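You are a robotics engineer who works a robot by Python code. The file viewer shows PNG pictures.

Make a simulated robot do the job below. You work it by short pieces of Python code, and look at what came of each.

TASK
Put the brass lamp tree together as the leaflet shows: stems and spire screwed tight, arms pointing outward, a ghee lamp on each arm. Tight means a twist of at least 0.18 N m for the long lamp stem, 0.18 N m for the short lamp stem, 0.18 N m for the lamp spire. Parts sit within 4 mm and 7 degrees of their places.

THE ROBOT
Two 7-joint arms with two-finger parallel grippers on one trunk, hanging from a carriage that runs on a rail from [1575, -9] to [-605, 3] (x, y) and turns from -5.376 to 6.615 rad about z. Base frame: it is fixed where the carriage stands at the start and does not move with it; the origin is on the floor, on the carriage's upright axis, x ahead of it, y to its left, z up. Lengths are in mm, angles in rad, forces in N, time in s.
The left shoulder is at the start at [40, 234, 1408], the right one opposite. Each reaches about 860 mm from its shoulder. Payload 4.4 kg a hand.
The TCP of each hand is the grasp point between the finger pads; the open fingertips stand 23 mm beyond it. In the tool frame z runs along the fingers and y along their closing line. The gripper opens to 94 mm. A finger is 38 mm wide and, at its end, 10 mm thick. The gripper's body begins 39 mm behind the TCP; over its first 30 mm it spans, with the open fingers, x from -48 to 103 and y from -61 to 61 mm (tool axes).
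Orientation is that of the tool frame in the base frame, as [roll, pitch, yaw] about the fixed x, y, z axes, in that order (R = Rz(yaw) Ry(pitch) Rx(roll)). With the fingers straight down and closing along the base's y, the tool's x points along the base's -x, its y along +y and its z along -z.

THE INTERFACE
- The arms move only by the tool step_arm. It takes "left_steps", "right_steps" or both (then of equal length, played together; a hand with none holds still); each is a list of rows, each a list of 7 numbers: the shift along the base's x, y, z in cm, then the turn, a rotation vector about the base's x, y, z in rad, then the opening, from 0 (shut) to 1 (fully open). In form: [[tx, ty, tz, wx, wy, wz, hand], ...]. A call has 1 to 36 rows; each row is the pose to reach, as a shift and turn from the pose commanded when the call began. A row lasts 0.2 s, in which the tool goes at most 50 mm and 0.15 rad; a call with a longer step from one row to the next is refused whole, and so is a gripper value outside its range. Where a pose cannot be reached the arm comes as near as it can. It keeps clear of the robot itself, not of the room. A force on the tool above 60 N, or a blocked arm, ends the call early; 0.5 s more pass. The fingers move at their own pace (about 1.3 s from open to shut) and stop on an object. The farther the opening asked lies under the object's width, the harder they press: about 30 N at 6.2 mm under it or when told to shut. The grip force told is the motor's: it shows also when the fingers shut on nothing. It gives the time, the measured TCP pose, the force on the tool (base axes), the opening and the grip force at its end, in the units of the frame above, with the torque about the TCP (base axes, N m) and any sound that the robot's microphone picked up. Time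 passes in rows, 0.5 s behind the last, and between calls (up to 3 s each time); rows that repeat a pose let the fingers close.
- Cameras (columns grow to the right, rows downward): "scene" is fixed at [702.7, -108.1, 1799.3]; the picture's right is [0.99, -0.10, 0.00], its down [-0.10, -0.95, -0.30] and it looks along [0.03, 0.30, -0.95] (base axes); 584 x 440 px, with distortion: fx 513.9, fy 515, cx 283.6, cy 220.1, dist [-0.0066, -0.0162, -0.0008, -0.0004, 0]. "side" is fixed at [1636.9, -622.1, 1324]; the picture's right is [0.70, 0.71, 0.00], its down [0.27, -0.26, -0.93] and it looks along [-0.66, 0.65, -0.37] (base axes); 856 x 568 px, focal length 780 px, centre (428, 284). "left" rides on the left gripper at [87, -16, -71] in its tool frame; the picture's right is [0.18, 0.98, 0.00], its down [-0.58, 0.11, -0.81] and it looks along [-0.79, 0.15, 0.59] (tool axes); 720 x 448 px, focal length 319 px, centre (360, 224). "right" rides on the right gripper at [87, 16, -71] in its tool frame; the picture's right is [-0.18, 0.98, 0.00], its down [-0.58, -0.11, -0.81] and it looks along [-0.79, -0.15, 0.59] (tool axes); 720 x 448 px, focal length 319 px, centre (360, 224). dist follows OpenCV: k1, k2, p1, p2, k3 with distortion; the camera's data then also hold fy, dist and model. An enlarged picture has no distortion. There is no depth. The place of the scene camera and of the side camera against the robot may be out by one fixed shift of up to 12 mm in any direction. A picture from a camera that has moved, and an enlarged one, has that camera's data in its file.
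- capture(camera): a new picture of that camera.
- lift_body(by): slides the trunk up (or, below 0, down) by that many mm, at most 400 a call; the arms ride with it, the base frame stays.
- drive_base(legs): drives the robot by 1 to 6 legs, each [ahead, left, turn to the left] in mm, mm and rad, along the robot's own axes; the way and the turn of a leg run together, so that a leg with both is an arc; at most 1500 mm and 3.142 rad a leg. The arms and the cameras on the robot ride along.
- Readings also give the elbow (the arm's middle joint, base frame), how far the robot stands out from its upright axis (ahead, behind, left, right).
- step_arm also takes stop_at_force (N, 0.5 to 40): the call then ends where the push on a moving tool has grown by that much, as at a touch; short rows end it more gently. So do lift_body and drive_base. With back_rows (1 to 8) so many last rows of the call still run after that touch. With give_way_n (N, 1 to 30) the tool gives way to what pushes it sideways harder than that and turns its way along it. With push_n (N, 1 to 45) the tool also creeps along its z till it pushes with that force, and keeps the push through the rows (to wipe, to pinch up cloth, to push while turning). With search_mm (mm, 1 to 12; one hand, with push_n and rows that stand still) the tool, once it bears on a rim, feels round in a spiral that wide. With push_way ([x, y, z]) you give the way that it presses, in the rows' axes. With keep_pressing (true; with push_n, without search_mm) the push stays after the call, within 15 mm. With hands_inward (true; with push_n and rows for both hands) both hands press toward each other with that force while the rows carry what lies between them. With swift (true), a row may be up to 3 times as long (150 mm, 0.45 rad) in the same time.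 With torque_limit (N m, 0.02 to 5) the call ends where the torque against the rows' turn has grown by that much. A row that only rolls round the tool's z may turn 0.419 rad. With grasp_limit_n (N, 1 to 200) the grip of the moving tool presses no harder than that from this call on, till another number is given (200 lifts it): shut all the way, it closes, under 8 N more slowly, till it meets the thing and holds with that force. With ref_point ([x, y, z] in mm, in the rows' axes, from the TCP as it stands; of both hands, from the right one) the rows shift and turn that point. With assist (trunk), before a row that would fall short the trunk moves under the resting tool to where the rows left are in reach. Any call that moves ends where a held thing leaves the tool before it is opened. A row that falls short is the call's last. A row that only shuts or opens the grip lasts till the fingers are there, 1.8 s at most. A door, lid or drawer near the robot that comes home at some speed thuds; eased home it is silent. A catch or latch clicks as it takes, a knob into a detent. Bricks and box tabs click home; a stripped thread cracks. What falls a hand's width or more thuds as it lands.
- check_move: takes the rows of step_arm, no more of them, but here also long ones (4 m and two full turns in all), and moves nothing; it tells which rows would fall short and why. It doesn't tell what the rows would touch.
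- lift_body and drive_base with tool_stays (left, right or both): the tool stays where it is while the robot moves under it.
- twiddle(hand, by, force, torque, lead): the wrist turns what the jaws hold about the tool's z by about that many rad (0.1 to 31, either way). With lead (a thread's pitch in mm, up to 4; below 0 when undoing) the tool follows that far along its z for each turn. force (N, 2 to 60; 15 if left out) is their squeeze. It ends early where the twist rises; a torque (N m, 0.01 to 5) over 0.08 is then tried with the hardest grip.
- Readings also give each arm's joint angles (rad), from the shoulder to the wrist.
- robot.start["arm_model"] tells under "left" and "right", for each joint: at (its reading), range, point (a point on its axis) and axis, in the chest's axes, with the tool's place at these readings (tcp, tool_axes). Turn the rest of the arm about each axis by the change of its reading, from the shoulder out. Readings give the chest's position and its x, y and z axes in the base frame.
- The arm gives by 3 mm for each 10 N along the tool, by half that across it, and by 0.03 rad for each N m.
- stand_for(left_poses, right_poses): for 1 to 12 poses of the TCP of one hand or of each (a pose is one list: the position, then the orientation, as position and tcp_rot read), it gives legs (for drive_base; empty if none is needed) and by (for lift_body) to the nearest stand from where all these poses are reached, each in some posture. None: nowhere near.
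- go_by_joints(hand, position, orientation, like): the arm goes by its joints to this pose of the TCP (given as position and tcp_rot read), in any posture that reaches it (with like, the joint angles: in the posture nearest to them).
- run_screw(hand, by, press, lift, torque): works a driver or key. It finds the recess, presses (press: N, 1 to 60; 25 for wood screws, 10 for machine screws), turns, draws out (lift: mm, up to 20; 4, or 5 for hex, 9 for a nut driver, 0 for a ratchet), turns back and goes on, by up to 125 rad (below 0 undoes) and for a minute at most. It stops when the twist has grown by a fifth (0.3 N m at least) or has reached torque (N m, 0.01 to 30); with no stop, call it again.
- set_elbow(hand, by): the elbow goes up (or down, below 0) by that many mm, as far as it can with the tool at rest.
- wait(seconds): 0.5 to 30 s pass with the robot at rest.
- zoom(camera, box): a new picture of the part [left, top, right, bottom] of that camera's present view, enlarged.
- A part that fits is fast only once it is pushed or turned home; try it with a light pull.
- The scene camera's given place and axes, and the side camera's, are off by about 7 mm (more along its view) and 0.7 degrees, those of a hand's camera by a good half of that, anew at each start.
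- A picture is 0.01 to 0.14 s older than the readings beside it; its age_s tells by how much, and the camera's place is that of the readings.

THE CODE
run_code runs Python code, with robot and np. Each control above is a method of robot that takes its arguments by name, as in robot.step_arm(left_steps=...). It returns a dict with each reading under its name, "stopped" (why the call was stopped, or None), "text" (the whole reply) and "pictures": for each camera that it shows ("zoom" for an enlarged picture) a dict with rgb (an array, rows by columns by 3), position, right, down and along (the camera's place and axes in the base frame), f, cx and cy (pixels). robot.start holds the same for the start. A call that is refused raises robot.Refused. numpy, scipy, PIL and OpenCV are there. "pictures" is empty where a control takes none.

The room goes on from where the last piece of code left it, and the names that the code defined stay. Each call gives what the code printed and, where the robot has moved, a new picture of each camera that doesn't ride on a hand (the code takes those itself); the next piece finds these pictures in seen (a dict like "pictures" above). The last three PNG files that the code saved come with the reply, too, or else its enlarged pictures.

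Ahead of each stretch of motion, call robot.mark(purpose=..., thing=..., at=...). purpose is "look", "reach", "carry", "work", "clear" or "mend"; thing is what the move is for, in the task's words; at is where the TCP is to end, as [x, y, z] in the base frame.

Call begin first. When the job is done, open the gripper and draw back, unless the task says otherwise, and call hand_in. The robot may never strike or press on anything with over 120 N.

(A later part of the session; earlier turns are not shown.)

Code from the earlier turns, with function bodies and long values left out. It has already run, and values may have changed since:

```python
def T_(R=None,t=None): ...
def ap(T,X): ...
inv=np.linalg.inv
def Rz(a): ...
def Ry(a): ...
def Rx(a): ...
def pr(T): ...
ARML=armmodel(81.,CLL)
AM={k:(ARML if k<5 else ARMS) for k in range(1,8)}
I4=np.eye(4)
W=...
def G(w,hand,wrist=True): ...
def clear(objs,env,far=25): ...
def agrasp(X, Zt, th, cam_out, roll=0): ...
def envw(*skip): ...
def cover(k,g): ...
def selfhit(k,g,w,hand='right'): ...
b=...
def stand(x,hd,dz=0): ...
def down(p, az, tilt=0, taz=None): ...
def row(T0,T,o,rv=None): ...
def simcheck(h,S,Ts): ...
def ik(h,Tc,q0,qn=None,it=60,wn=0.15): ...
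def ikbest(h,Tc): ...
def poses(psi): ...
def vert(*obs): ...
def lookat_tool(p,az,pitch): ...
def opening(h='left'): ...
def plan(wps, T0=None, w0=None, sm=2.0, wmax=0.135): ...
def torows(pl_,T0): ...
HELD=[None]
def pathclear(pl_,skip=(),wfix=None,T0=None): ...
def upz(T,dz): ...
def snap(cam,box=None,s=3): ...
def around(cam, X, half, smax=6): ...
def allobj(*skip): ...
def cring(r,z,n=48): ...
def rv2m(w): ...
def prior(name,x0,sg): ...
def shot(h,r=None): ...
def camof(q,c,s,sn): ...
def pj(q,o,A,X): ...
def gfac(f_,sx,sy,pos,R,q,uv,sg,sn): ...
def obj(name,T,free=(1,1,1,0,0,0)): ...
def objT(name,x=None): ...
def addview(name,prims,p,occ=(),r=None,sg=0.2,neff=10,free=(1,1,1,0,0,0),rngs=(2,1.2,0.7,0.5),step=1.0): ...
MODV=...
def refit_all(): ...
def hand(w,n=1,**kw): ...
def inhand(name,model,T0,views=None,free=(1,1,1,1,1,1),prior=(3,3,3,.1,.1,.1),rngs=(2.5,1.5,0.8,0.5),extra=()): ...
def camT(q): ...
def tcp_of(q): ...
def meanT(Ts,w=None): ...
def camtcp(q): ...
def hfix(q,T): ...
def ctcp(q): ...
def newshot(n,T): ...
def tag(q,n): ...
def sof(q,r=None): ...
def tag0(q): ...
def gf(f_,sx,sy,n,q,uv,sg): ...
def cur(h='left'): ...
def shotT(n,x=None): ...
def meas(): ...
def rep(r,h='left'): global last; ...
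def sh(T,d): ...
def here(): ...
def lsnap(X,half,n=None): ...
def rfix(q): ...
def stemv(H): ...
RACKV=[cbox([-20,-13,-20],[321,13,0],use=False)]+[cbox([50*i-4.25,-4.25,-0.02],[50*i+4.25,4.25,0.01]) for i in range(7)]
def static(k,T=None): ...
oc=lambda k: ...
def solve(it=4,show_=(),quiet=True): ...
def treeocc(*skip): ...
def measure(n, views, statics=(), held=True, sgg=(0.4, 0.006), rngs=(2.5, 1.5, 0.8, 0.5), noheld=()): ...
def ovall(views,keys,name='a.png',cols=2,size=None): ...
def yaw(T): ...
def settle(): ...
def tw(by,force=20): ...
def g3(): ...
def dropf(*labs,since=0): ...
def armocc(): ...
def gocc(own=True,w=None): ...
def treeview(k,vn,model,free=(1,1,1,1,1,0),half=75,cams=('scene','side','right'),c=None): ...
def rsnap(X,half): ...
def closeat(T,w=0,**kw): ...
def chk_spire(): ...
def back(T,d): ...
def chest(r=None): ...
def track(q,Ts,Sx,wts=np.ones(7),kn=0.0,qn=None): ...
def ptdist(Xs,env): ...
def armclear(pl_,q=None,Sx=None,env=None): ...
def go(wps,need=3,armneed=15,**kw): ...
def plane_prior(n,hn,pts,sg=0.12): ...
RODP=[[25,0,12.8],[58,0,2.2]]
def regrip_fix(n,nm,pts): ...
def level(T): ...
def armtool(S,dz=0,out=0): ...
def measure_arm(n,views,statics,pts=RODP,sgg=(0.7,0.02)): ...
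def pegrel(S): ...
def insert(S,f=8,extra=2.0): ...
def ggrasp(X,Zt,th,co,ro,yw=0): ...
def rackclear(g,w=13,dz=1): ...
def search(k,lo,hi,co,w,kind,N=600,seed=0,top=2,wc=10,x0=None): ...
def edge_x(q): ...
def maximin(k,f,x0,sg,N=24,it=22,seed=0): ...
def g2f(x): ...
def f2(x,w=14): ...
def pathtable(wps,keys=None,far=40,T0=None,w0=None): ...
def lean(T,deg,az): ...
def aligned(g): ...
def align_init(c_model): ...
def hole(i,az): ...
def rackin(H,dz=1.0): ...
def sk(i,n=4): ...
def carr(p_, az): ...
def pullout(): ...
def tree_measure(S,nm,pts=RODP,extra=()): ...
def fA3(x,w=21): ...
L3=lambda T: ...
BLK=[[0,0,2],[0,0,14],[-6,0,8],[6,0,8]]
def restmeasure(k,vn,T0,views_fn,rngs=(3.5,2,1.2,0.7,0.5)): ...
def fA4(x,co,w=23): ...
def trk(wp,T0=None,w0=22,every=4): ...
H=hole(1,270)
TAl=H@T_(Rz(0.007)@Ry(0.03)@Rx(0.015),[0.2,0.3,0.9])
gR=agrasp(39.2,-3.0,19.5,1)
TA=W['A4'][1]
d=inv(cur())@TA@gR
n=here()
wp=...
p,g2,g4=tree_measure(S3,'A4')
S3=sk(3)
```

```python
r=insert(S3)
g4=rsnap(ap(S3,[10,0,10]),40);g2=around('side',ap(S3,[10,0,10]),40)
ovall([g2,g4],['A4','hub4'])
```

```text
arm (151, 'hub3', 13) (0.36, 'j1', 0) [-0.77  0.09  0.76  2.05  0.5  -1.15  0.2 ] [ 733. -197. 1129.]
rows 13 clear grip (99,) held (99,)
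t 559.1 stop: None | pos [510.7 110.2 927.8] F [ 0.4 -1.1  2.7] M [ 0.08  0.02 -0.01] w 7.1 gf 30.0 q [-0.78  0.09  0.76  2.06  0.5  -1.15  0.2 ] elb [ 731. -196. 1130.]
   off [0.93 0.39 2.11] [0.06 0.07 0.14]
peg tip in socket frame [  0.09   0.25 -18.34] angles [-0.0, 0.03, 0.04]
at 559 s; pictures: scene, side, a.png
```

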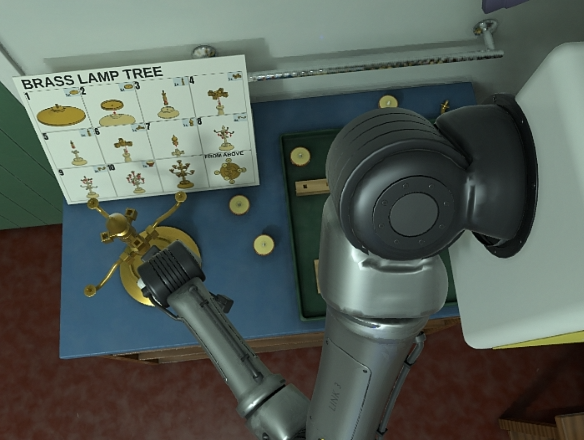

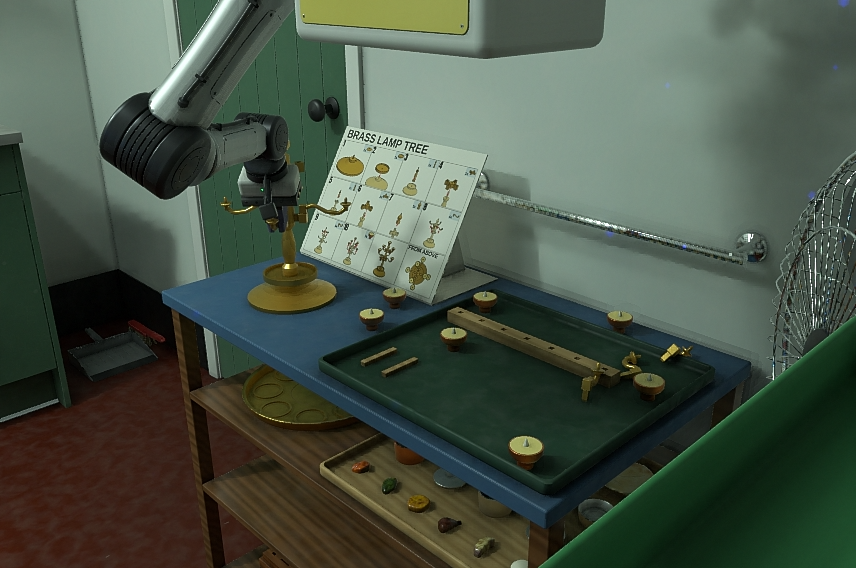

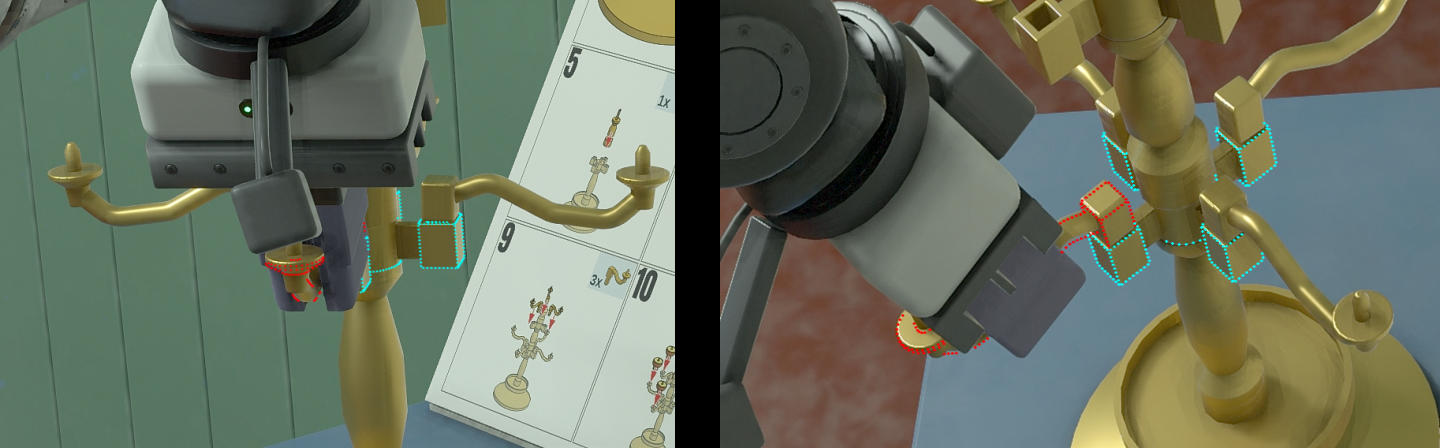

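```python
W['A4']=(ARML,S3@T_(Ry(0.025),[0,0,0.4]))
TA=W['A7'][1];env=envw('A7')
U=[sk(i,3) for i in range(3)];print([pr(u) for u in U])
for co in (0,1):
  for x in [(10,3,0),(12,3,0),(12,3,5),(12,3,10),(10,2,-5),(14,3,0),(11,3,15)]:
    g=agrasp(*x,co);G_=G(23,'left');T=TA@g
    print(co,x,'pick',clear([(G_[:6],T)],env,far=12),clear([(G_[6:],T)],env,far=30),'self',selfhit(7,g,13,'left'),selfhit(7,g,23,'left'),cover(7,g),'tree',clear([(G_[:6],U[1]@g)],env,far=12),clear([(G_[6:],U[1]@g)],env,far=30))
```

```text
[([478.91, 143.17, 1002.28], [0.0, 0.0, -48.52]), ([468.23, 195.79, 1002.28], [0.0, 0.0, 71.48]), ([428.0, 160.23, 1002.28], [0.0, 0.0, -168.52])]
0 (10, 3, 0) pick (12, None, None) (30, None, None) self 8 8 (19, 7.2, 0.8) tree (4.3, 'hub3', 3) (10.1, 'spire', 0)
0 (12, 3, 0) pick (12, None, None) (30, None, None) self 6.0 8 (19, 7.2, 0.8) tree (4.3, 'hub3', 3) (11.4, 'spire', 0)
0 (12, 3, 5) pick (11.1, 'tray', 3) (30, None, None) self 4.5 6.1 (22, 6.8, 0.73) tree (4.3, 'hub3', 3) (15.3, 'spire', 0)
0 (12, 3, 10) pick (9.6, 'tray', 3) (30, None, None) self 3.3 5.1 (24, 6.8, 0.64) tree (4.3, 'hub3', 3) (19.2, 'spire', 0)
0 (10, 2, -5) pick (12, None, None) (30, None, None) self 8 8 (18, 8.0, 0.92) tree (4.3, 'hub3', 3) (5.7, 'spire', 0)
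0 (14, 3, 0) pick (12, None, None) (30, None, None) self 4.5 5.7 (19, 7.2, 0.68) tree (4.3, 'hub3', 3) (12.9, 'spire', 0)
0 (11, 3, 15) pick (8.3, 'tray', 3) (22.7, 'L2', 0) self 2.5 4.6 (24, 7.5, 0.59) tree (4.3, 'hub3', 3) (23.3, 'spire', 0)
1 (10, 3, 0) pick (12, None, None) (30, None, None) self 8 8 (19, 7.2, 0.8) tree (4.3, 'hub3', 0) (5.7, 'spire', 2)
1 (12, 3, 0) pick (12, None, None) (30, None, None) self 6.0 8 (19, 7.2, 0.8) tree (4.3, 'hub3', 0) (5.7, 'spire', 2)
1 (12, 3, 5) pick (11.1, 'tray', 0) (30, None, None) self 4.5 6.1 (22, 6.8, 0.73) tree (4.3, 'hub3', 0) (9.5, 'spire', 2)
1 (12, 3, 10) pick (9.6, 'tray', 0) (30, None, None) self 3.3 5.1 (24, 6.8, 0.64) tree (4.3, 'hub3', 0) (13.8, 'spire', 2)
1 (10, 2, -5) pick (12, None, None) (30, None, None) self 8 8 (18, 8.0, 0.92) tree (4.3, 'hub3', 0) (1.2, 'spire', 2)
1 (14, 3, 0) pick (12, None, None) (30, None, None) self 4.5 5.7 (19, 7.2, 0.68) tree (4.3, 'hub3', 0) (5.7, 'spire', 2)
1 (11, 3, 15) pick (8.3, 'tray', 0) (22.7, 'L2', 0) self 2.5 4.6 (24, 7.5, 0.59) tree (4.3, 'hub3', 0) (18.2, 'spire', 2)
at 559 s; pictures: none, as the robot has not moved
```

```python
gA7=agrasp(10,3,6,0);TG=TA@gA7;print(pr(TG))
sv=HELD[0];HELD[0]=None;T0=cur()
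wp=[(sh(back(T0,30),[-1,1,0]),24,12),(sh(back(T0,58),[-1,1,0]),24,18),(down([640,130,960],305,8),23,40),(down([850,200,880],295,5,100),23,48),(down([1040,250,860],288,15,106),23,48),(back(TG,60),23,30),(back(TG,32),23,16)]
pathtable(wp,w0=22);pl=trk(wp,every=3)
HELD[0]=sv
```

```text
([1088.91, 249.36, 785.05], [179.2, -19.91, -73.57])
22 {'A4': (5.2, 4, 0), 'hub3': (8.2, 8, 0), 'hub4': (11.3, 0, 0), 'A7': (11.7, 0, 21), 'rack': (21.1, 3, 21)}
0 [512. 110. 929.] [-0.78  0.09  0.76  2.07  0.5  -1.15  0.21] elb [ 733. -198. 1130.] wr [ 548.   67. 1081.]
3 [519. 101. 963.] [-0.83  0.08  0.8   2.17  0.54 -1.22  0.23] elb [ 735. -213. 1143.] wr [ 556.   59. 1115.]
6 [593. 116. 968.] [-0.82  0.05  0.65  2.32  0.43 -1.41  0.29] elb [ 751. -210. 1137.] wr [ 615.   88. 1126.]
9 [713. 154. 932.] [-0.69 -0.03  0.31  2.31  0.14 -1.58  0.35] elb [ 791. -172. 1102.] wr [ 720.  147. 1094.]
12 [840. 196. 886.] [-0.53 -0.15  0.01  2.12 -0.12 -1.66  0.4 ] elb [ 848. -118. 1074.] wr [ 838.  208. 1047.]
15 [974. 233. 867.] [-0.34 -0.23 -0.25  1.85 -0.2  -1.74  0.58] elb [ 887.  -52. 1057.] wr [ 965.  264. 1026.]
18 [1075.  264.  843.] [-0.1  -0.26 -0.42  1.48 -0.05 -1.74  0.78] elb [ 906.   32. 1050.] wr [1062.  315.  996.]
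21 [1086.  260.  815.] [-0.04 -0.2  -0.52  1.35  0.06 -1.66  0.87] elb [ 891.   53. 1046.] wr [1073.  314.  967.]
21 [1086.  260.  815.] [-0.04 -0.2  -0.52  1.35  0.06 -1.66  0.87] elb [ 891.   53. 1046.] wr [1073.  314.  967.]
((141, 'A4', 0), (0.14, 'j2', 18), array([-0.04, -0.2 , -0.52,  1.35,  0.06, -1.66,  0.87]), array([ 891.,   53., 1046.]))
every row is in reach
at 559 s; pictures: scene, side
```

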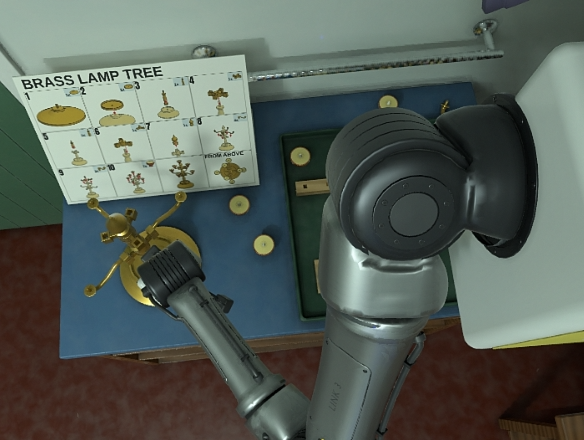

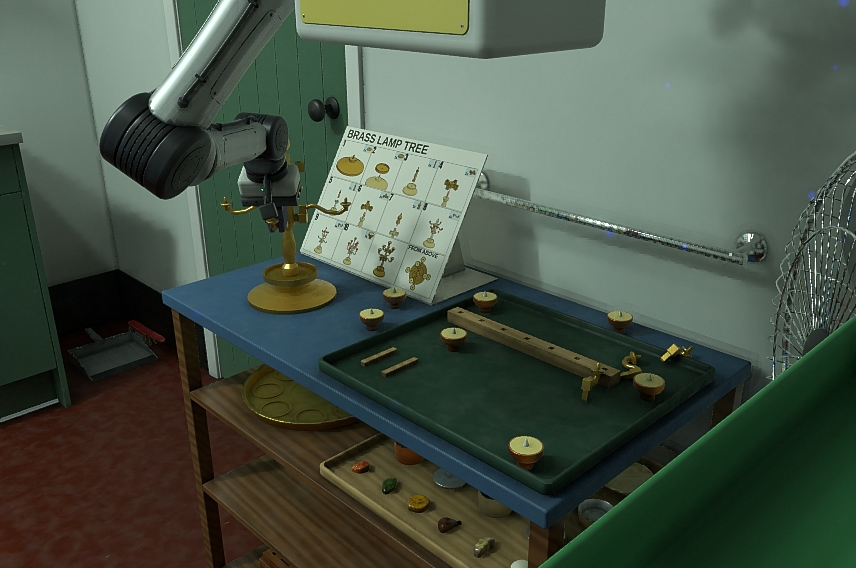

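```python
robot.mark(purpose='clear',thing='fourth long arm in the four-socket hub',at=L3(back(cur(),58)))
hand(22);HELD[0]=None;T0=cur()
wp=[(sh(back(T0,30),[-1,1,0]),24,12),(sh(back(T0,58),[-1,1,0]),24,18),(down([640,130,955],305,8),26,40),(down([850,200,880],295,5,100),26,48),(down([1040,250,860],288,15,106),26,48),(back(TG,60),26,30),(back(TG,34),26,16)]
robot.mark(purpose='reach',thing='first short arm',at=L3(TG))
r=go(wp);settle()
n=here();p=lsnap([ap(TA,[0,0,-10]),ap(TA,[47,0,25])],20,n);g2=around('side',ap(TA,[20,0,10]),50)
measure(n,[p,g2],[('A7','A7_',MODV['A7'])],held=False,rngs=(3.5,2,1.2,0.7,0.5));ovall([p,g2],['A7'])
TA=W['A7'][1];TG=TA@gA7;print('target in tool',pr(inv(cur())@TG))
```

```text
t 560.0 stop: None | pos [511.  110.8 924.6] F [-0.4  0.7  0.2] M [ 0.02 -0.01 -0.01] w 22.4 gf 0.1 q [-0.77  0.09  0.76  2.05  0.5  -1.14  0.2 ] elb [ 733. -195. 1128.]
arm (141, 'A4', 0) (0.14, 'j2', 18) [-0.04 -0.21 -0.52  1.36  0.06 -1.66  0.87] [ 891.   53. 1046.]
rows 22 clear grip (5.1, 'A4', 4, 0) held (99,)
t 564.8 stop: None | pos [1086.4  262.4  817.5] F [0.2 0.7 0.3] M [-0.03  0.01  0.03] w 26.2 gf 0.1 q [-0.01 -0.17 -0.57  1.35  0.12 -1.66  0.92] elb [ 879.   64. 1042.]
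   off [-0.    1.8   0.57] [-0.09  0.03 -0.14]
t 565.8 stop: None | pos [1086.2  262.1  817.5] F [ 1.1 -0.1 -0.2] M [-0.01 -0.02  0.05] w 26.2 gf 0.0 q [-0.01 -0.17 -0.57  1.35  0.12 -1.66  0.92] elb [ 879.   64. 1042.]
bad []
left [-1.49  4.77 -4.5 ] [-0.05 -0.33  0.01] sd [0.08 0.12 0.11] [0.03 0.03 0.02]
oA7_ ([1093.98, 231.5, 763.28], [0.6, 13.96, 106.37]) [0.16 0.21 0.24]
l41 [0.37 0.65 0.26] [0.21 0.26 0.41]
tcp ([1086.36, 262.27, 817.64], [179.17, -19.95, -73.65])
target in tool ([1.58, 0.58, 34.88], [0.24, 0.02, -0.08])
at 566 s; pictures: scene, side, a.png
```

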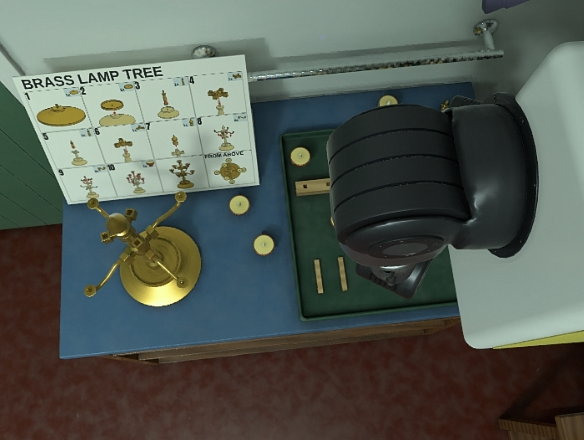

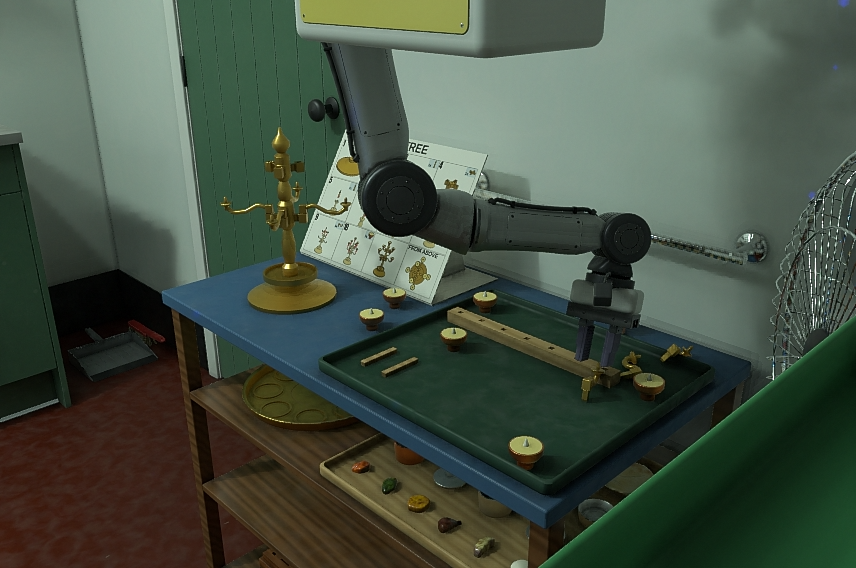

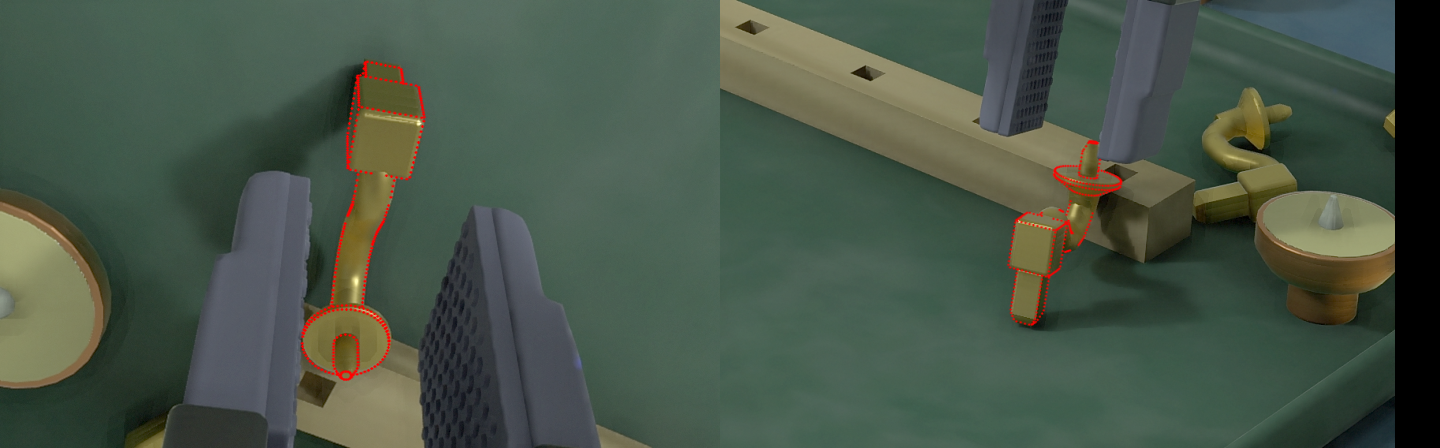

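```python
r=go([(back(TG,20),26,6),(TG,26,4.5)],need=3,stop_at_force=5,sm=1)
n=here();p=lsnap([ap(TA,[0,0,-10]),ap(TA,[20,0,15])],22,n);g2=around('side',ap(TA,[20,0,10]),50)
measure(n,[p,g2],[('A7','A7_',MODV['A7'])],held=False);ovall([p,g2],['A7']);TA=W['A7'][1];TG=TA@gA7
print('target in tool',pr(inv(cur())@TG));print('block in tool',ap(inv(cur())@TA,np.array([[0,0,0],[0,0,15],[6.3,0,0],[-6.3,0,0]])))
```

```text
arm (149, 'A7', 8) (0.24, 'j2', 0) [-0.   -0.16 -0.61  1.25  0.15 -1.55  0.93] [ 876.   66. 1043.]
rows 8 clear grip (6.7, 'A7', 0, 7) held (99,)
t 567.8 stop: None | pos [1088.6  247.7  783.6] F [ 0.  -0.4 -0.3] M [-0.02  0.   -0.02] w 26.2 gf 0.0 q [-0.02 -0.17 -0.58  1.24  0.11 -1.55  0.91] elb [ 882.   60. 1045.]
   off [-0.72 -1.55 -1.32] [-0.05  0.17 -0.17]
bad [('A7_left', 4.0)]
left [-1.5   4.73 -4.49] [-0.05 -0.34  0.02] sd [0.08 0.12 0.11] [0.03 0.03 0.02]
oA7_ ([1093.99, 231.76, 763.28], [0.48, 14.01, 106.39]) [0.15 0.2  0.22]
l42 [-0.28 -1.44 -0.53] [0.21 0.28 0.4 ]
tcp ([1088.6, 247.22, 784.47], [179.31, -19.97, -73.6])
target in tool ([-1.52, -1.02, -1.54], [0.2, 0.04, -0.03])
block in tool [[ 8.13 -1.12 25.49]
 [ 9.69 -1.07 10.57]
 [ 1.86 -1.11 24.83]
 [14.4  -1.12 26.14]]
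at 568 s; pictures: scene, side, a.png
```

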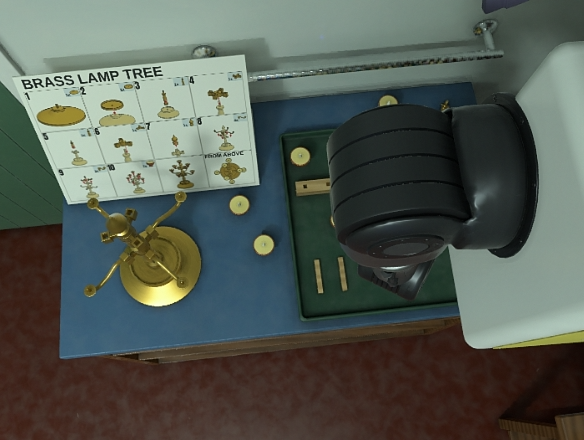

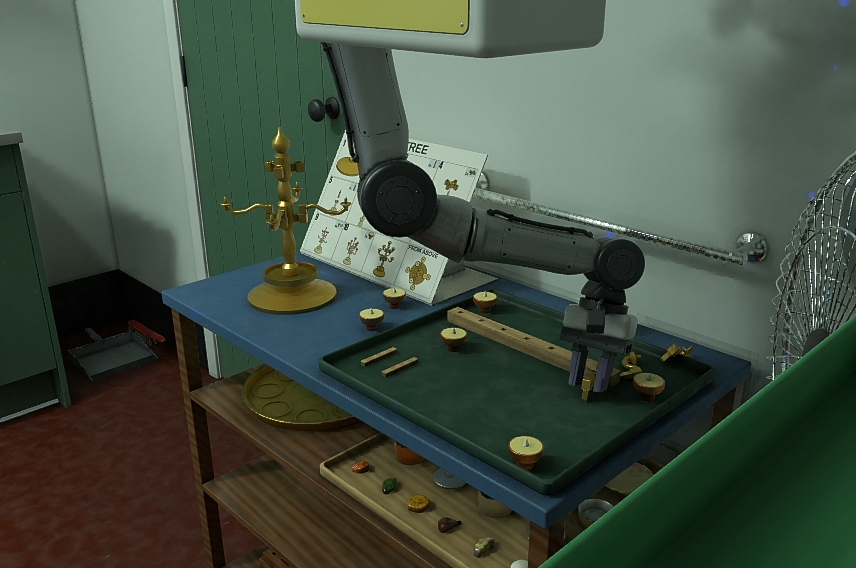

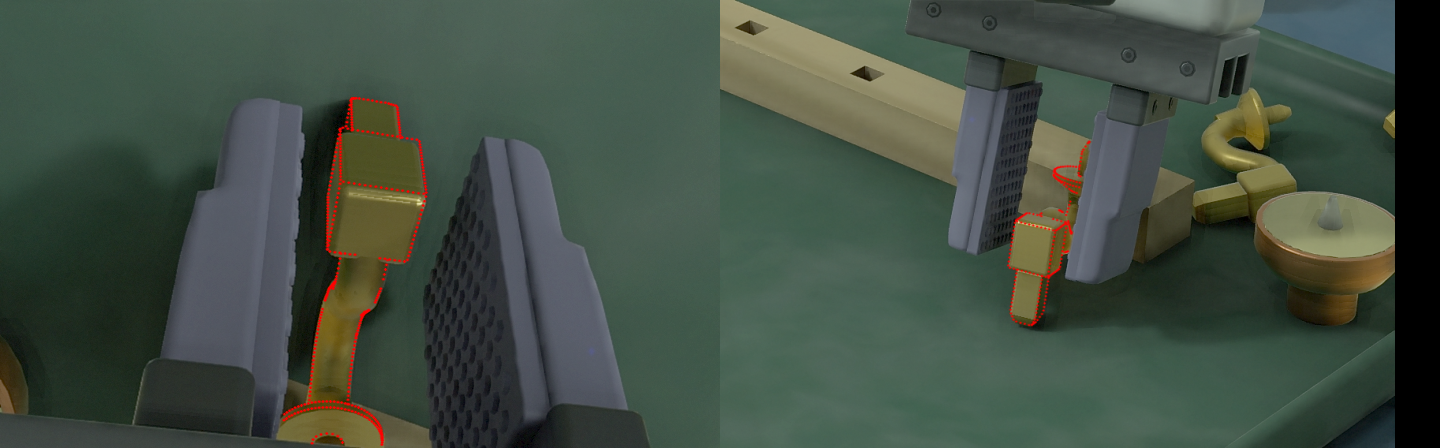

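```python
closeat(cur()@T_(None,[-1.5,-1.0,-1.5]));HELD[0]=('A7',inv(cur())@W['A7'][1]);align_init([0,0,8])
n=here();p=lsnap([ap(TA,[0,0,-10]),ap(TA,[20,0,15])],22,n);g2=around('side',ap(TA,[20,0,10]),50)
measure_arm(n,[p,g2],[('rack','rack_',RACKV)],pts=BLK);ovall([p,g2],['A7'])
S=sk(2,3);T0=cur()
wp=[(sh(T0,[0,-3,20]),0,9),(sh(T0,[-15,-5,60]),0,25),(carr([880,190,850],120),0,48),(carr([660,110,930],140),0,48),(carr([530,50,1030],160),0,40),(carr([440,105,1055],182),0,30),(armtool(S,38,8),0,18),(armtool(S,28,1),0,8),(armtool(S,21.5,0),0,4)]
pathtable(wp);pl=trk(wp,w0=0,every=3)
```

```text
t 568.7 stop: None | pos [1089.   248.5  784.9] F [ 0.  -0.5  1. ] M [-0.01  0.   -0.02] w 12.3 gf 29.9 q [-0.01 -0.17 -0.58  1.24  0.12 -1.55  0.91] elb [ 880.   65. 1047.]
no view rack left
bad []
left [-1.5   4.73 -4.49] [-0.05 -0.34  0.02] sd [0.08 0.12 0.11] [0.03 0.03 0.02]
oA7l43 ([1093.64, 231.57, 763.43], [0.45, 14.68, 106.55]) [0.32 0.45 0.36]
orack_ ([780.07, 300.15, 765.64], [-0.0, 0.0, -0.36]) [0.09 0.11 0.14]
l43 [-0.19 -0.08  0.08] [0.29 0.38 0.35]
tcp ([1088.84, 249.26, 785.44], [179.31, -19.97, -73.6])
in hand ([9.71, 0.07, 26.95], [179.7, 5.29, 179.79])
bad []
left [-1.51  4.73 -4.49] [-0.05 -0.34  0.02] sd [0.08 0.12 0.11] [0.03 0.03 0.02]
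in hand ([9.75, -0.01, 26.9], [179.88, 5.27, 179.71]) world ([1093.69, 231.53, 763.47], [0.65, 14.7, 106.64])
30 {'rack': (2.4, 11, 0), 'tray': (3.2, 1, 0), 'hub3': (4.5, 1, 29), 'spire': (6.7, 0, 29), 'table': (9.2, 1, 0), 'short': (17.0, 0, 29)}
0 [1089.  249.  788.] [-0.01 -0.17 -0.58  1.26  0.12 -1.56  0.92] elb [ 880.   62. 1044.] wr [1075.  303.  940.]
3 [1082.  245.  823.] [-0.05 -0.14 -0.6   1.42  0.13 -1.68  0.94] elb [ 870.   48. 1041.] wr [1068.  299.  975.]
6 [981. 224. 860.] [-0.23  0.05 -0.53  1.83  0.11 -1.74  0.98] elb [ 793.  -16. 1039.] wr [ 969.  259. 1017.]
9 [845. 190. 887.] [-0.48  0.28 -0.31  2.12  0.17 -1.64  1.01] elb [ 700.  -93. 1075.] wr [ 837.  203. 1048.]
12 [718. 143. 932.] [-0.76  0.43  0.07  2.29  0.44 -1.56  1.03] elb [ 632. -161. 1143.] wr [ 707.  154. 1093.]
15 [609.  98. 988.] [-1.    0.43  0.53  2.33  0.75 -1.52  0.97] elb [ 617. -215. 1208.] wr [ 596.  106. 1149.]
18 [ 521.   62. 1051.] [-0.96  0.31  0.97  2.27  0.97 -1.74  0.85] elb [ 649. -227. 1197.] wr [ 507.   67. 1213.]
21 [ 444.   96. 1076.] [-0.88  0.48  1.07  2.08  1.07 -1.79  1.11] elb [ 591. -184. 1196.] wr [ 429.   97. 1237.]
24 [ 413.  143. 1070.] [-0.8   0.61  1.01  1.94  1.07 -1.76  1.32] elb [ 555. -144. 1194.] wr [ 399.  141. 1231.]
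27 [ 415.  158. 1054.] [-0.75  0.62  0.95  1.91  1.04 -1.74  1.37] elb [ 554. -132. 1186.] wr [ 401.  155. 1215.]
29 [ 416.  158. 1050.] [-0.75  0.61  0.94  1.9   1.03 -1.73  1.36] elb [ 555. -132. 1185.] wr [ 401.  155. 1211.]
((115, 'spire', 29), (0.13, 'j1', 16), array([-0.75,  0.61,  0.94,  1.9 ,  1.03, -1.73,  1.36]), array([ 555., -132., 1185.]))
every row is in reach
at 569 s; pictures: scene, side, a.png
```

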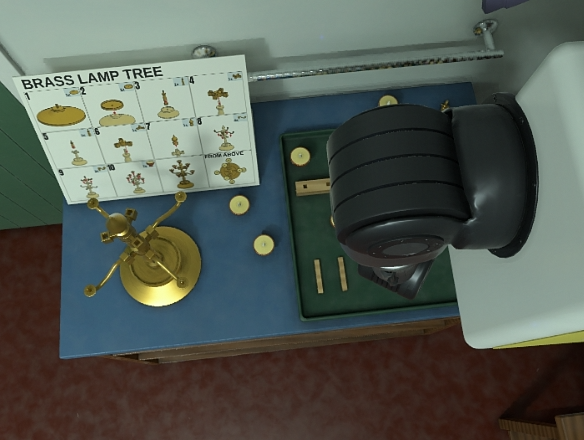

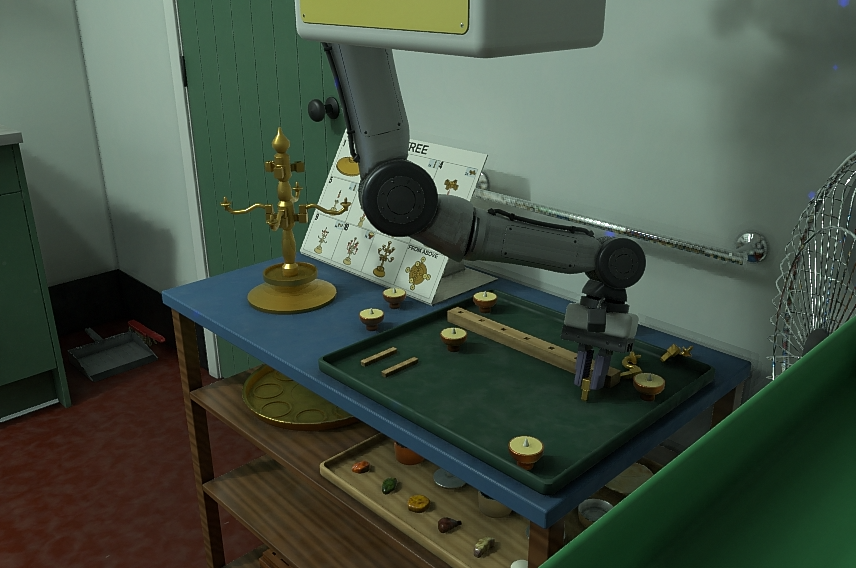

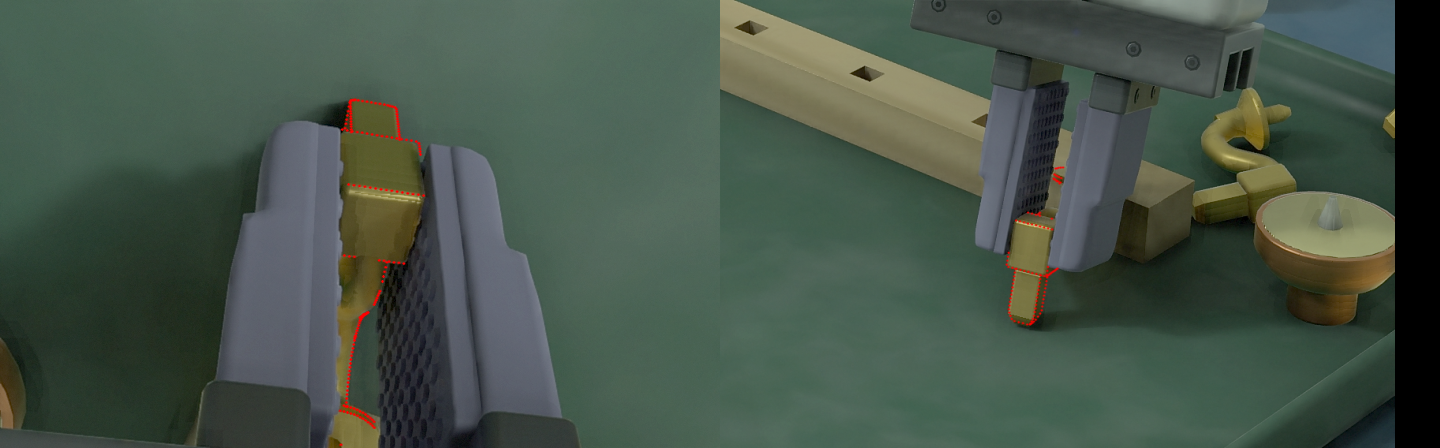

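```python
robot.mark(purpose='carry',thing='first short arm into the three-socket hub',at=L3(armtool(S,0)))
wp[-3:]=[(armtool(S,38,10),0,18),(armtool(S,28,2),0,8),(armtool(S,21.5,0.3),0,4)]
r=go(wp,need=2);settle()
def tree_measure3(S,nm,pts=BLK):
    n=here();p=lsnap([ap(S,[0,0,0]),ap(S,[0,0,35])],25,n);g2=around('side',ap(S,[10,0,15]),45);g4=rsnap(ap(S,[10,0,15]),45)
    measure_arm(n,[p,g2,g4],[('hub3','hub3V',MODV['hub3'])],pts=pts,sgg=(0.4,0.01));ovall([p,g2,g4],[nm,'hub3']);return p,g2,g4
p,g2,g4=tree_measure3(S,'A7');S=sk(2,3);pegrel(S)
```

```text
arm (116, 'spire', 29) (0.13, 'j1', 16) [-0.75  0.61  0.94  1.9   1.03 -1.73  1.36] [ 555. -132. 1185.]
rows 30 clear grip (7.0, 'spire', 3, 29) held (4.5, 'hub3', 1, 29)
t 574.9 stop: None | pos [ 416.2  158.9 1048.3] F [ 0.1  0.1 -0.6] M [ 0.03  0.01 -0.02] w 12.3 gf 30.5 q [-0.78  0.63  0.93  1.9   1.05 -1.7   1.38] elb [ 551. -135. 1191.]
   off [ 0.74  0.93 -0.58] [ 0.15 -0.24  0.24]
t 575.9 stop: None | pos [ 416.1  158.8 1048.5] F [-0.2 -0.2  0.1] M [ 0.01 -0.01  0.02] w 12.3 gf 30.1 q [-0.78  0.63  0.93  1.9   1.05 -1.7   1.38] elb [ 549. -133. 1191.]
Traceback (most recent call last):
  File "code85", line 3, in measure_arm
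    nm=HELD[0][0];measure(n,views,statics,sgg=sgg)
                  ~~~~~~~^^^^^^^^^^^^^^^^^^^^^^^^^
  File "code59", line 37, in measure
    if q['cam'] not in noheld: addview(hn,MODV[nm],q,gocc(q['cam']=='left')+treeocc(nm),free=fr,rngs=(1.2,0.7,0.5),sg=0.3 if nm[0]=='A' else 0.2)
                               ~~~~~~~^^^^^^^^^^^^^^^^^^^^^^^^^^^^^^^^^^^^^^^^^^^^^^^^^^^^^^^^^^^^^^^^^^^^^^^^^^^^^^^^^^^^^^^^^^^^^^^^^^^^^^^^^^^
  File "code44", line 49, in addview
    sn=sof(p,r);T=fitpose([(p,occ)],prims,objT(name),free=free,prior=(1.5,1.5,1.5,.03,.03,.03),rngs=rngs,verbose=False,step=step);_,_,X,u,n,sc=fitpose.D[0]
                  ~~~~~~~^^^^^^^^^^^^^^^^^^^^^^^^^^^^^^^^^^^^^^^^^^^^^^^^^^^^^^^^^^^^^^^^^^^^^^^^^^^^^^^^^^^^^^^^^^^^^^^^^^^^^^^^
  File "code20", line 86, in fitpose
    c=ap(T,np.vstack([d[2] for d in D]).mean(0))
           ~~~~~~~~~^^^^^^^^^^^^^^^^^^^
ValueError: need at least one array to concatenate
at 576 s; pictures: scene, side, 741_zoom.png, 742_zoom.png, 744_zoom.png
```

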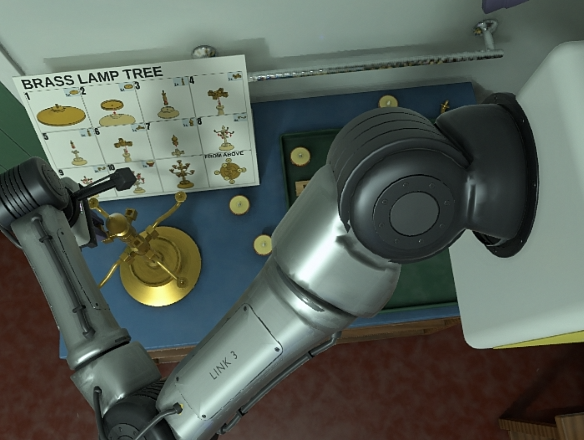

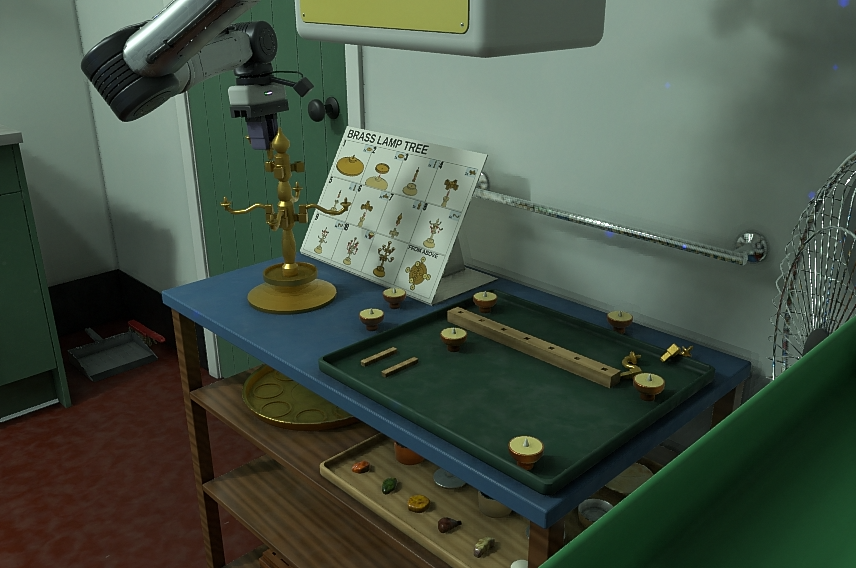

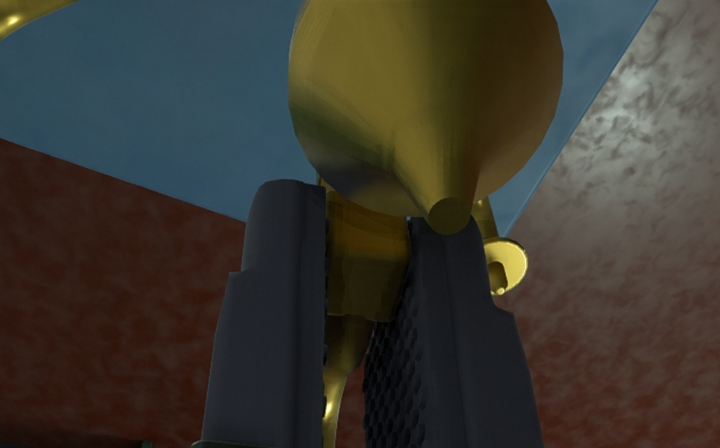

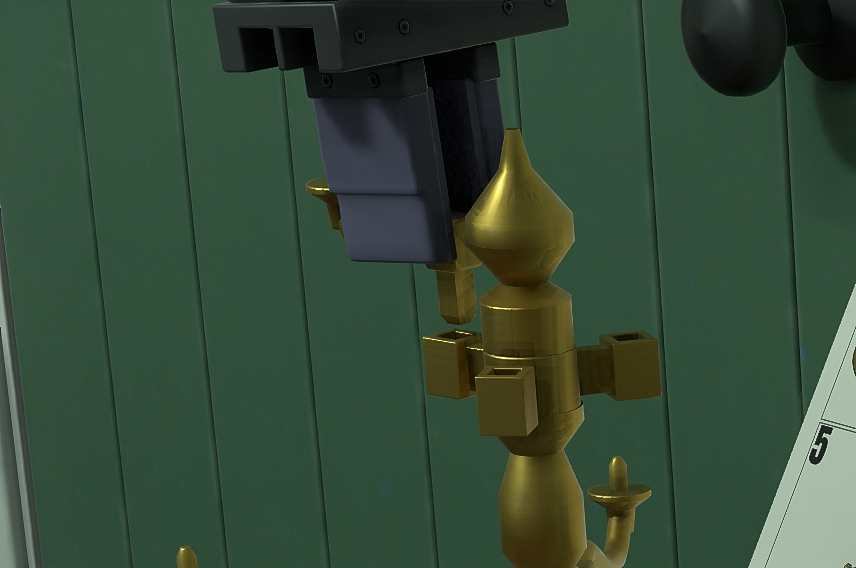

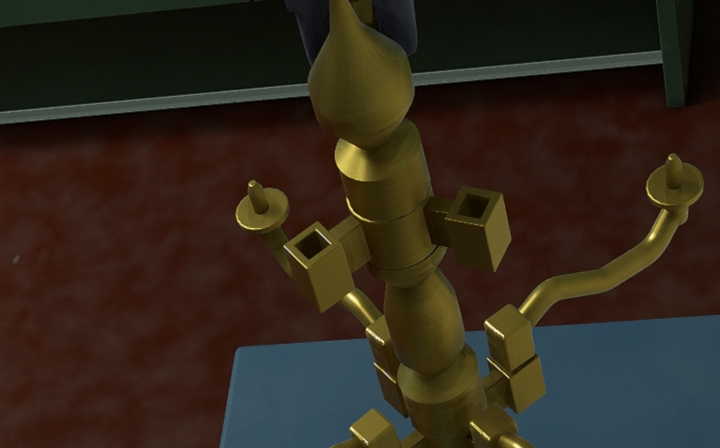

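```python
n=here();c3=W['hub3'][1][:3,3]
p=lsnap([ap(S,[0,0,35]),sk(0,3)[:3,3],sk(1,3)[:3,3]],20,n);g2=around('side',ap(S,[10,0,15]),40);g1=around('scene',ap(S,[0,0,15]),40)
measure(n,[p,g2,g1],[('hub3','hub3V',MODV['hub3'])],sgg=(0.4,0.008),noheld=('scene',));regrip_fix(n,'A7',BLK)
ovall([p,g2,g1],['A7','hub3','spire']);S=sk(2,3);pegrel(S)
```

```text
bad [('hub3Vleft', 7.4), ('hub3Vside', 3.7)]
left [-1.52  4.69 -4.47] [-0.05 -0.34  0.03] sd [0.08 0.12 0.11] [0.03 0.03 0.02]
oA7l45 ([428.35, 161.48, 1023.6], [0.14, -0.32, -168.17]) [0.28 0.21 0.22]
ohub3V ([458.43, 166.35, 984.54], [0.22, 0.19, -48.52]) [0.15 0.14 0.16]
l45 [-0.13  0.39 -0.18] [0.23 0.21 0.28]
tcp ([416.07, 158.8, 1049.23], [179.97, -5.42, 11.33])
in hand ([10.1, -0.22, 26.7], [-179.94, 5.74, 179.49])
bad []
left [-1.5   4.7  -4.47] [-0.05 -0.34  0.03] sd [0.08 0.12 0.11] [0.03 0.03 0.02]
in hand ([10.09, -0.02, 26.76], [-179.99, 5.69, 179.74]) world ([428.44, 161.35, 1023.63], [0.07, -0.27, -168.41])
peg tip in socket frame [-0.53 -1.04  4.09] angles [0.07, -0.27, 0.11]
at 576 s; pictures: a.png
```

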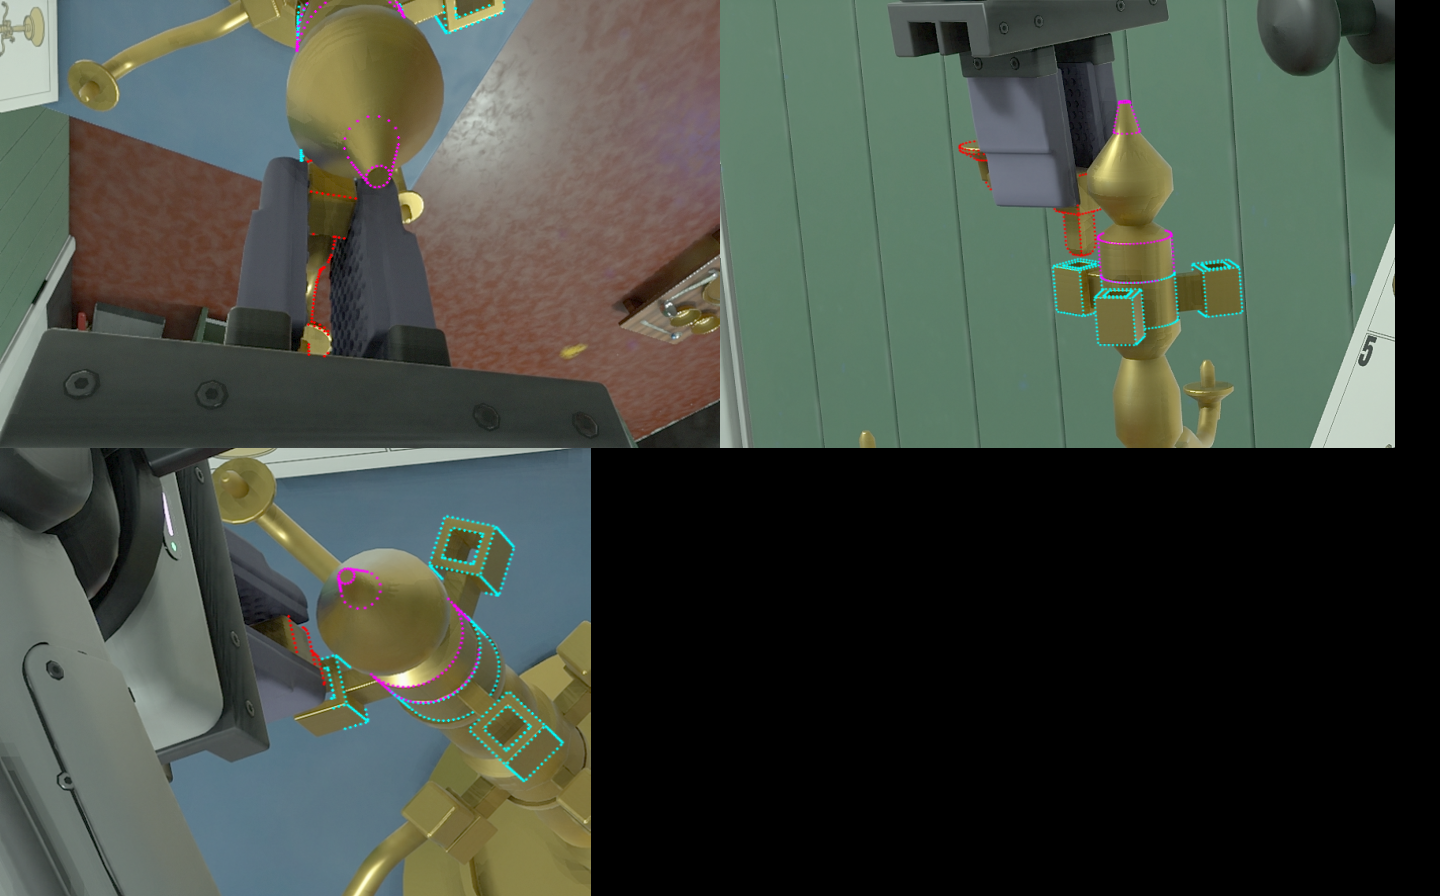

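```python
r=insert(S,f=7,extra=1.5)
g2=around('side',ap(S,[10,0,10]),40);g1=around('scene',ap(S,[0,0,15]),40);ovall([g2,g1],['A7','hub3'])
```

```text
arm (102, 'spire', 13) (0.31, 'j6', 0) [-0.76  0.62  0.89  1.86  1.03 -1.65  1.35] [ 555. -133. 1188.]
rows 13 clear grip (99,) held (99,)
t 579.4 stop: stopped in row 13 (left hand): the force on the tool changed by as much as was asked; the commanded pose now lies on the row's line, as far along as the tool got | pos [ 415.1  158.  1029.2] F [ 0.6 -0.9  0.3] M [-0.03 -0.05 -0.03] w 12.3 gf 30.0 q [-0.77  0.62  0.89  1.86  1.03 -1.66  1.35] elb [ 552. -134. 1188.]
   >> stopped in row 13 (left hand): the force on the tool changed by as much as was asked; the commanded pose now lies on the row's line, as far along as the tool got
   off [-0.44 -0.51  2.54] [-0.03  0.14 -0.32]
   estimate reset
peg tip in socket frame [  0.64   0.48 -16.  ] angles [-0.0, -0.14, -0.32]
at 579 s; pictures: scene, side, a.png
```

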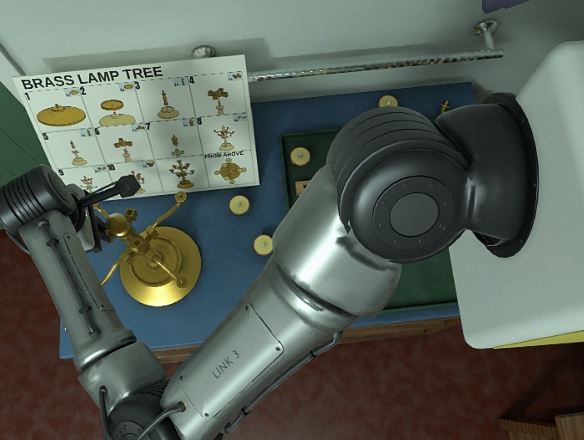

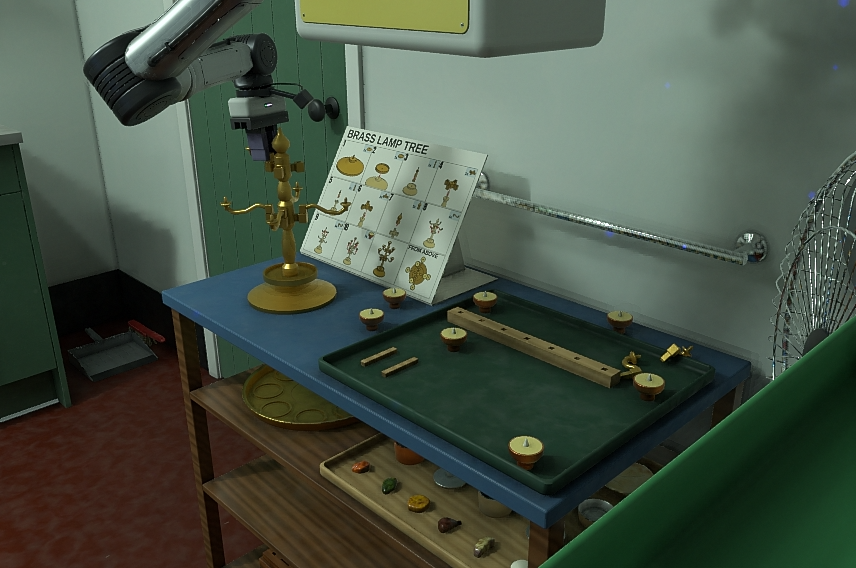

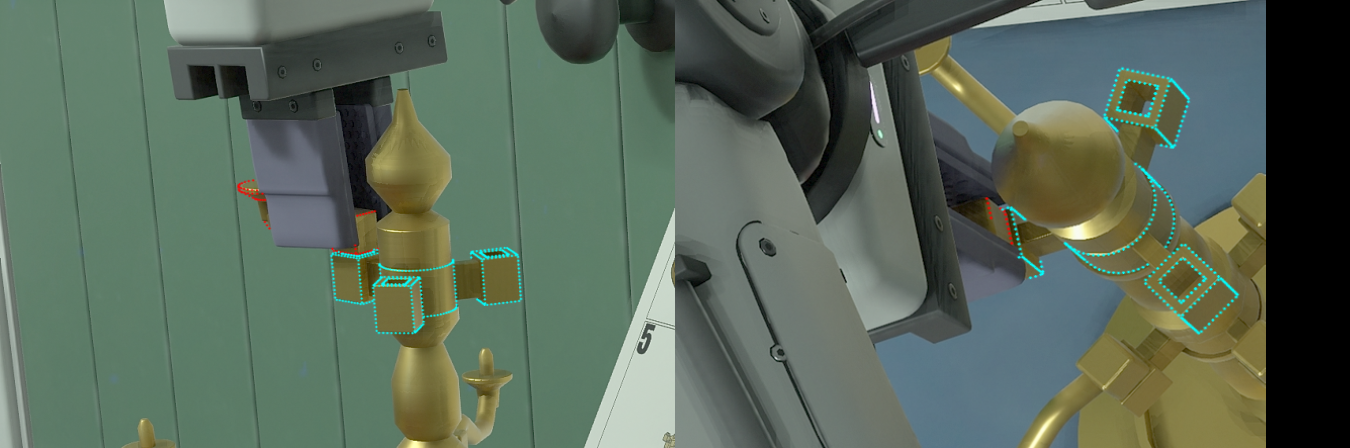

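```python
SA7=S.copy()
TA=W['A5'][1];env=envw('A5','A7');print(pr(TA))
def fA5(x,co=0,w=23):
    X,Zt,th,ro=x;g=agrasp(X,Zt,th,co,ro);T=TA@g;G_=G(w,'left')
    c=clear([(G_[:6],T),(G(12,'left')[:6],T),(G_[:6],back(T,12))],env,far=8);c2=clear([(G_[6:],T),(G_[6:],back(T,34)),(G_[6:],sh(T,[0,-8,25]))],env,far=30)
    g0=agrasp(X,Zt,th,co,0);cv=cover(5,g0);s_=clear([(G_[:6],g),(G_[:6],back(g,12))],{'a':(AM[5],I4)},far=6)[0]
    dz=next(d for d in np.arange(0,14,.5) if rackclear(g0,22,d)>=1.5)
    return (min(c[0],c2[0]/3.5,s_+1,cv[2]*8)-0.04*abs(ro)-0.05*dz,c,c2,cv,s_,dz)
for x in [(-4,4,-40,-20),(-4,4,-40,-10),(-4,4,-40,0),(-6,3,-40,0),(-2,5,-45,-10)]: print(x,fA5(x))
b=maximin(5,fA5,(-4,4,-40,-10),(3,2,5,6),N=14,it=8);print(b)
```

```text
([1122.22, 418.26, 763.69], [28.95, 34.02, 95.94])
(-4, 4, -40, -20) (np.float64(1.375), (4.1, 'rim', 3), (15.6, 'rail', 6), (0, 0, 0.51), 1.5, np.float64(6.5))
(-4, 4, -40, -10) (np.float64(0.9749999999999999), (1.7, 'rim', 3), (14.9, 'rail', 6), (0, 0, 0.51), 3.2, np.float64(6.5))
(-4, 4, -40, 0) (np.float64(-1.125), (-0.8, 'rim', 3), (16.2, 'rail', 6), (0, 0, 0.51), 5.2, np.float64(6.5))
(-6, 3, -40, 0) (np.float64(-0.675), (-0.4, 'rim', 3), (18.4, 'rail', 6), (0, 0, 0.46), 5.2, np.float64(5.5))
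(-2, 5, -45, -10) (np.float64(0.7000000000000001), (1.5, 'rim', 3), (27.4, 'rail', 2), (0, 0, 0.53), 3.1, np.float64(8.0))
Traceback (most recent call last):
  File "code143", line 10, in <module>
    b=maximin(5,fA5,(-4,4,-40,-10),(3,2,5,6),N=14,it=8);print(b)
  File "code92", line 12, in maximin
    xs=m+sg*rng.normal(size=(N,len(m)));rs=[f(x)+(x,) for x in xs]+[best];rs.sort(key=lambda a:-a[0]);best=rs[0];el=np.array([a[-1] for a in rs[:6]]);sg=0.75*sg+0.25*np.sqrt(((el-m)**2).mean(0));m=el.mean(0)
                                            ~^^^
  File "code143", line 7, in fA5
    dz=next(d for d in np.arange(0,14,.5) if rackclear(g0,22,d)>=1.5)
StopIteration
at 579 s; pictures: none, as the robot has not moved
```

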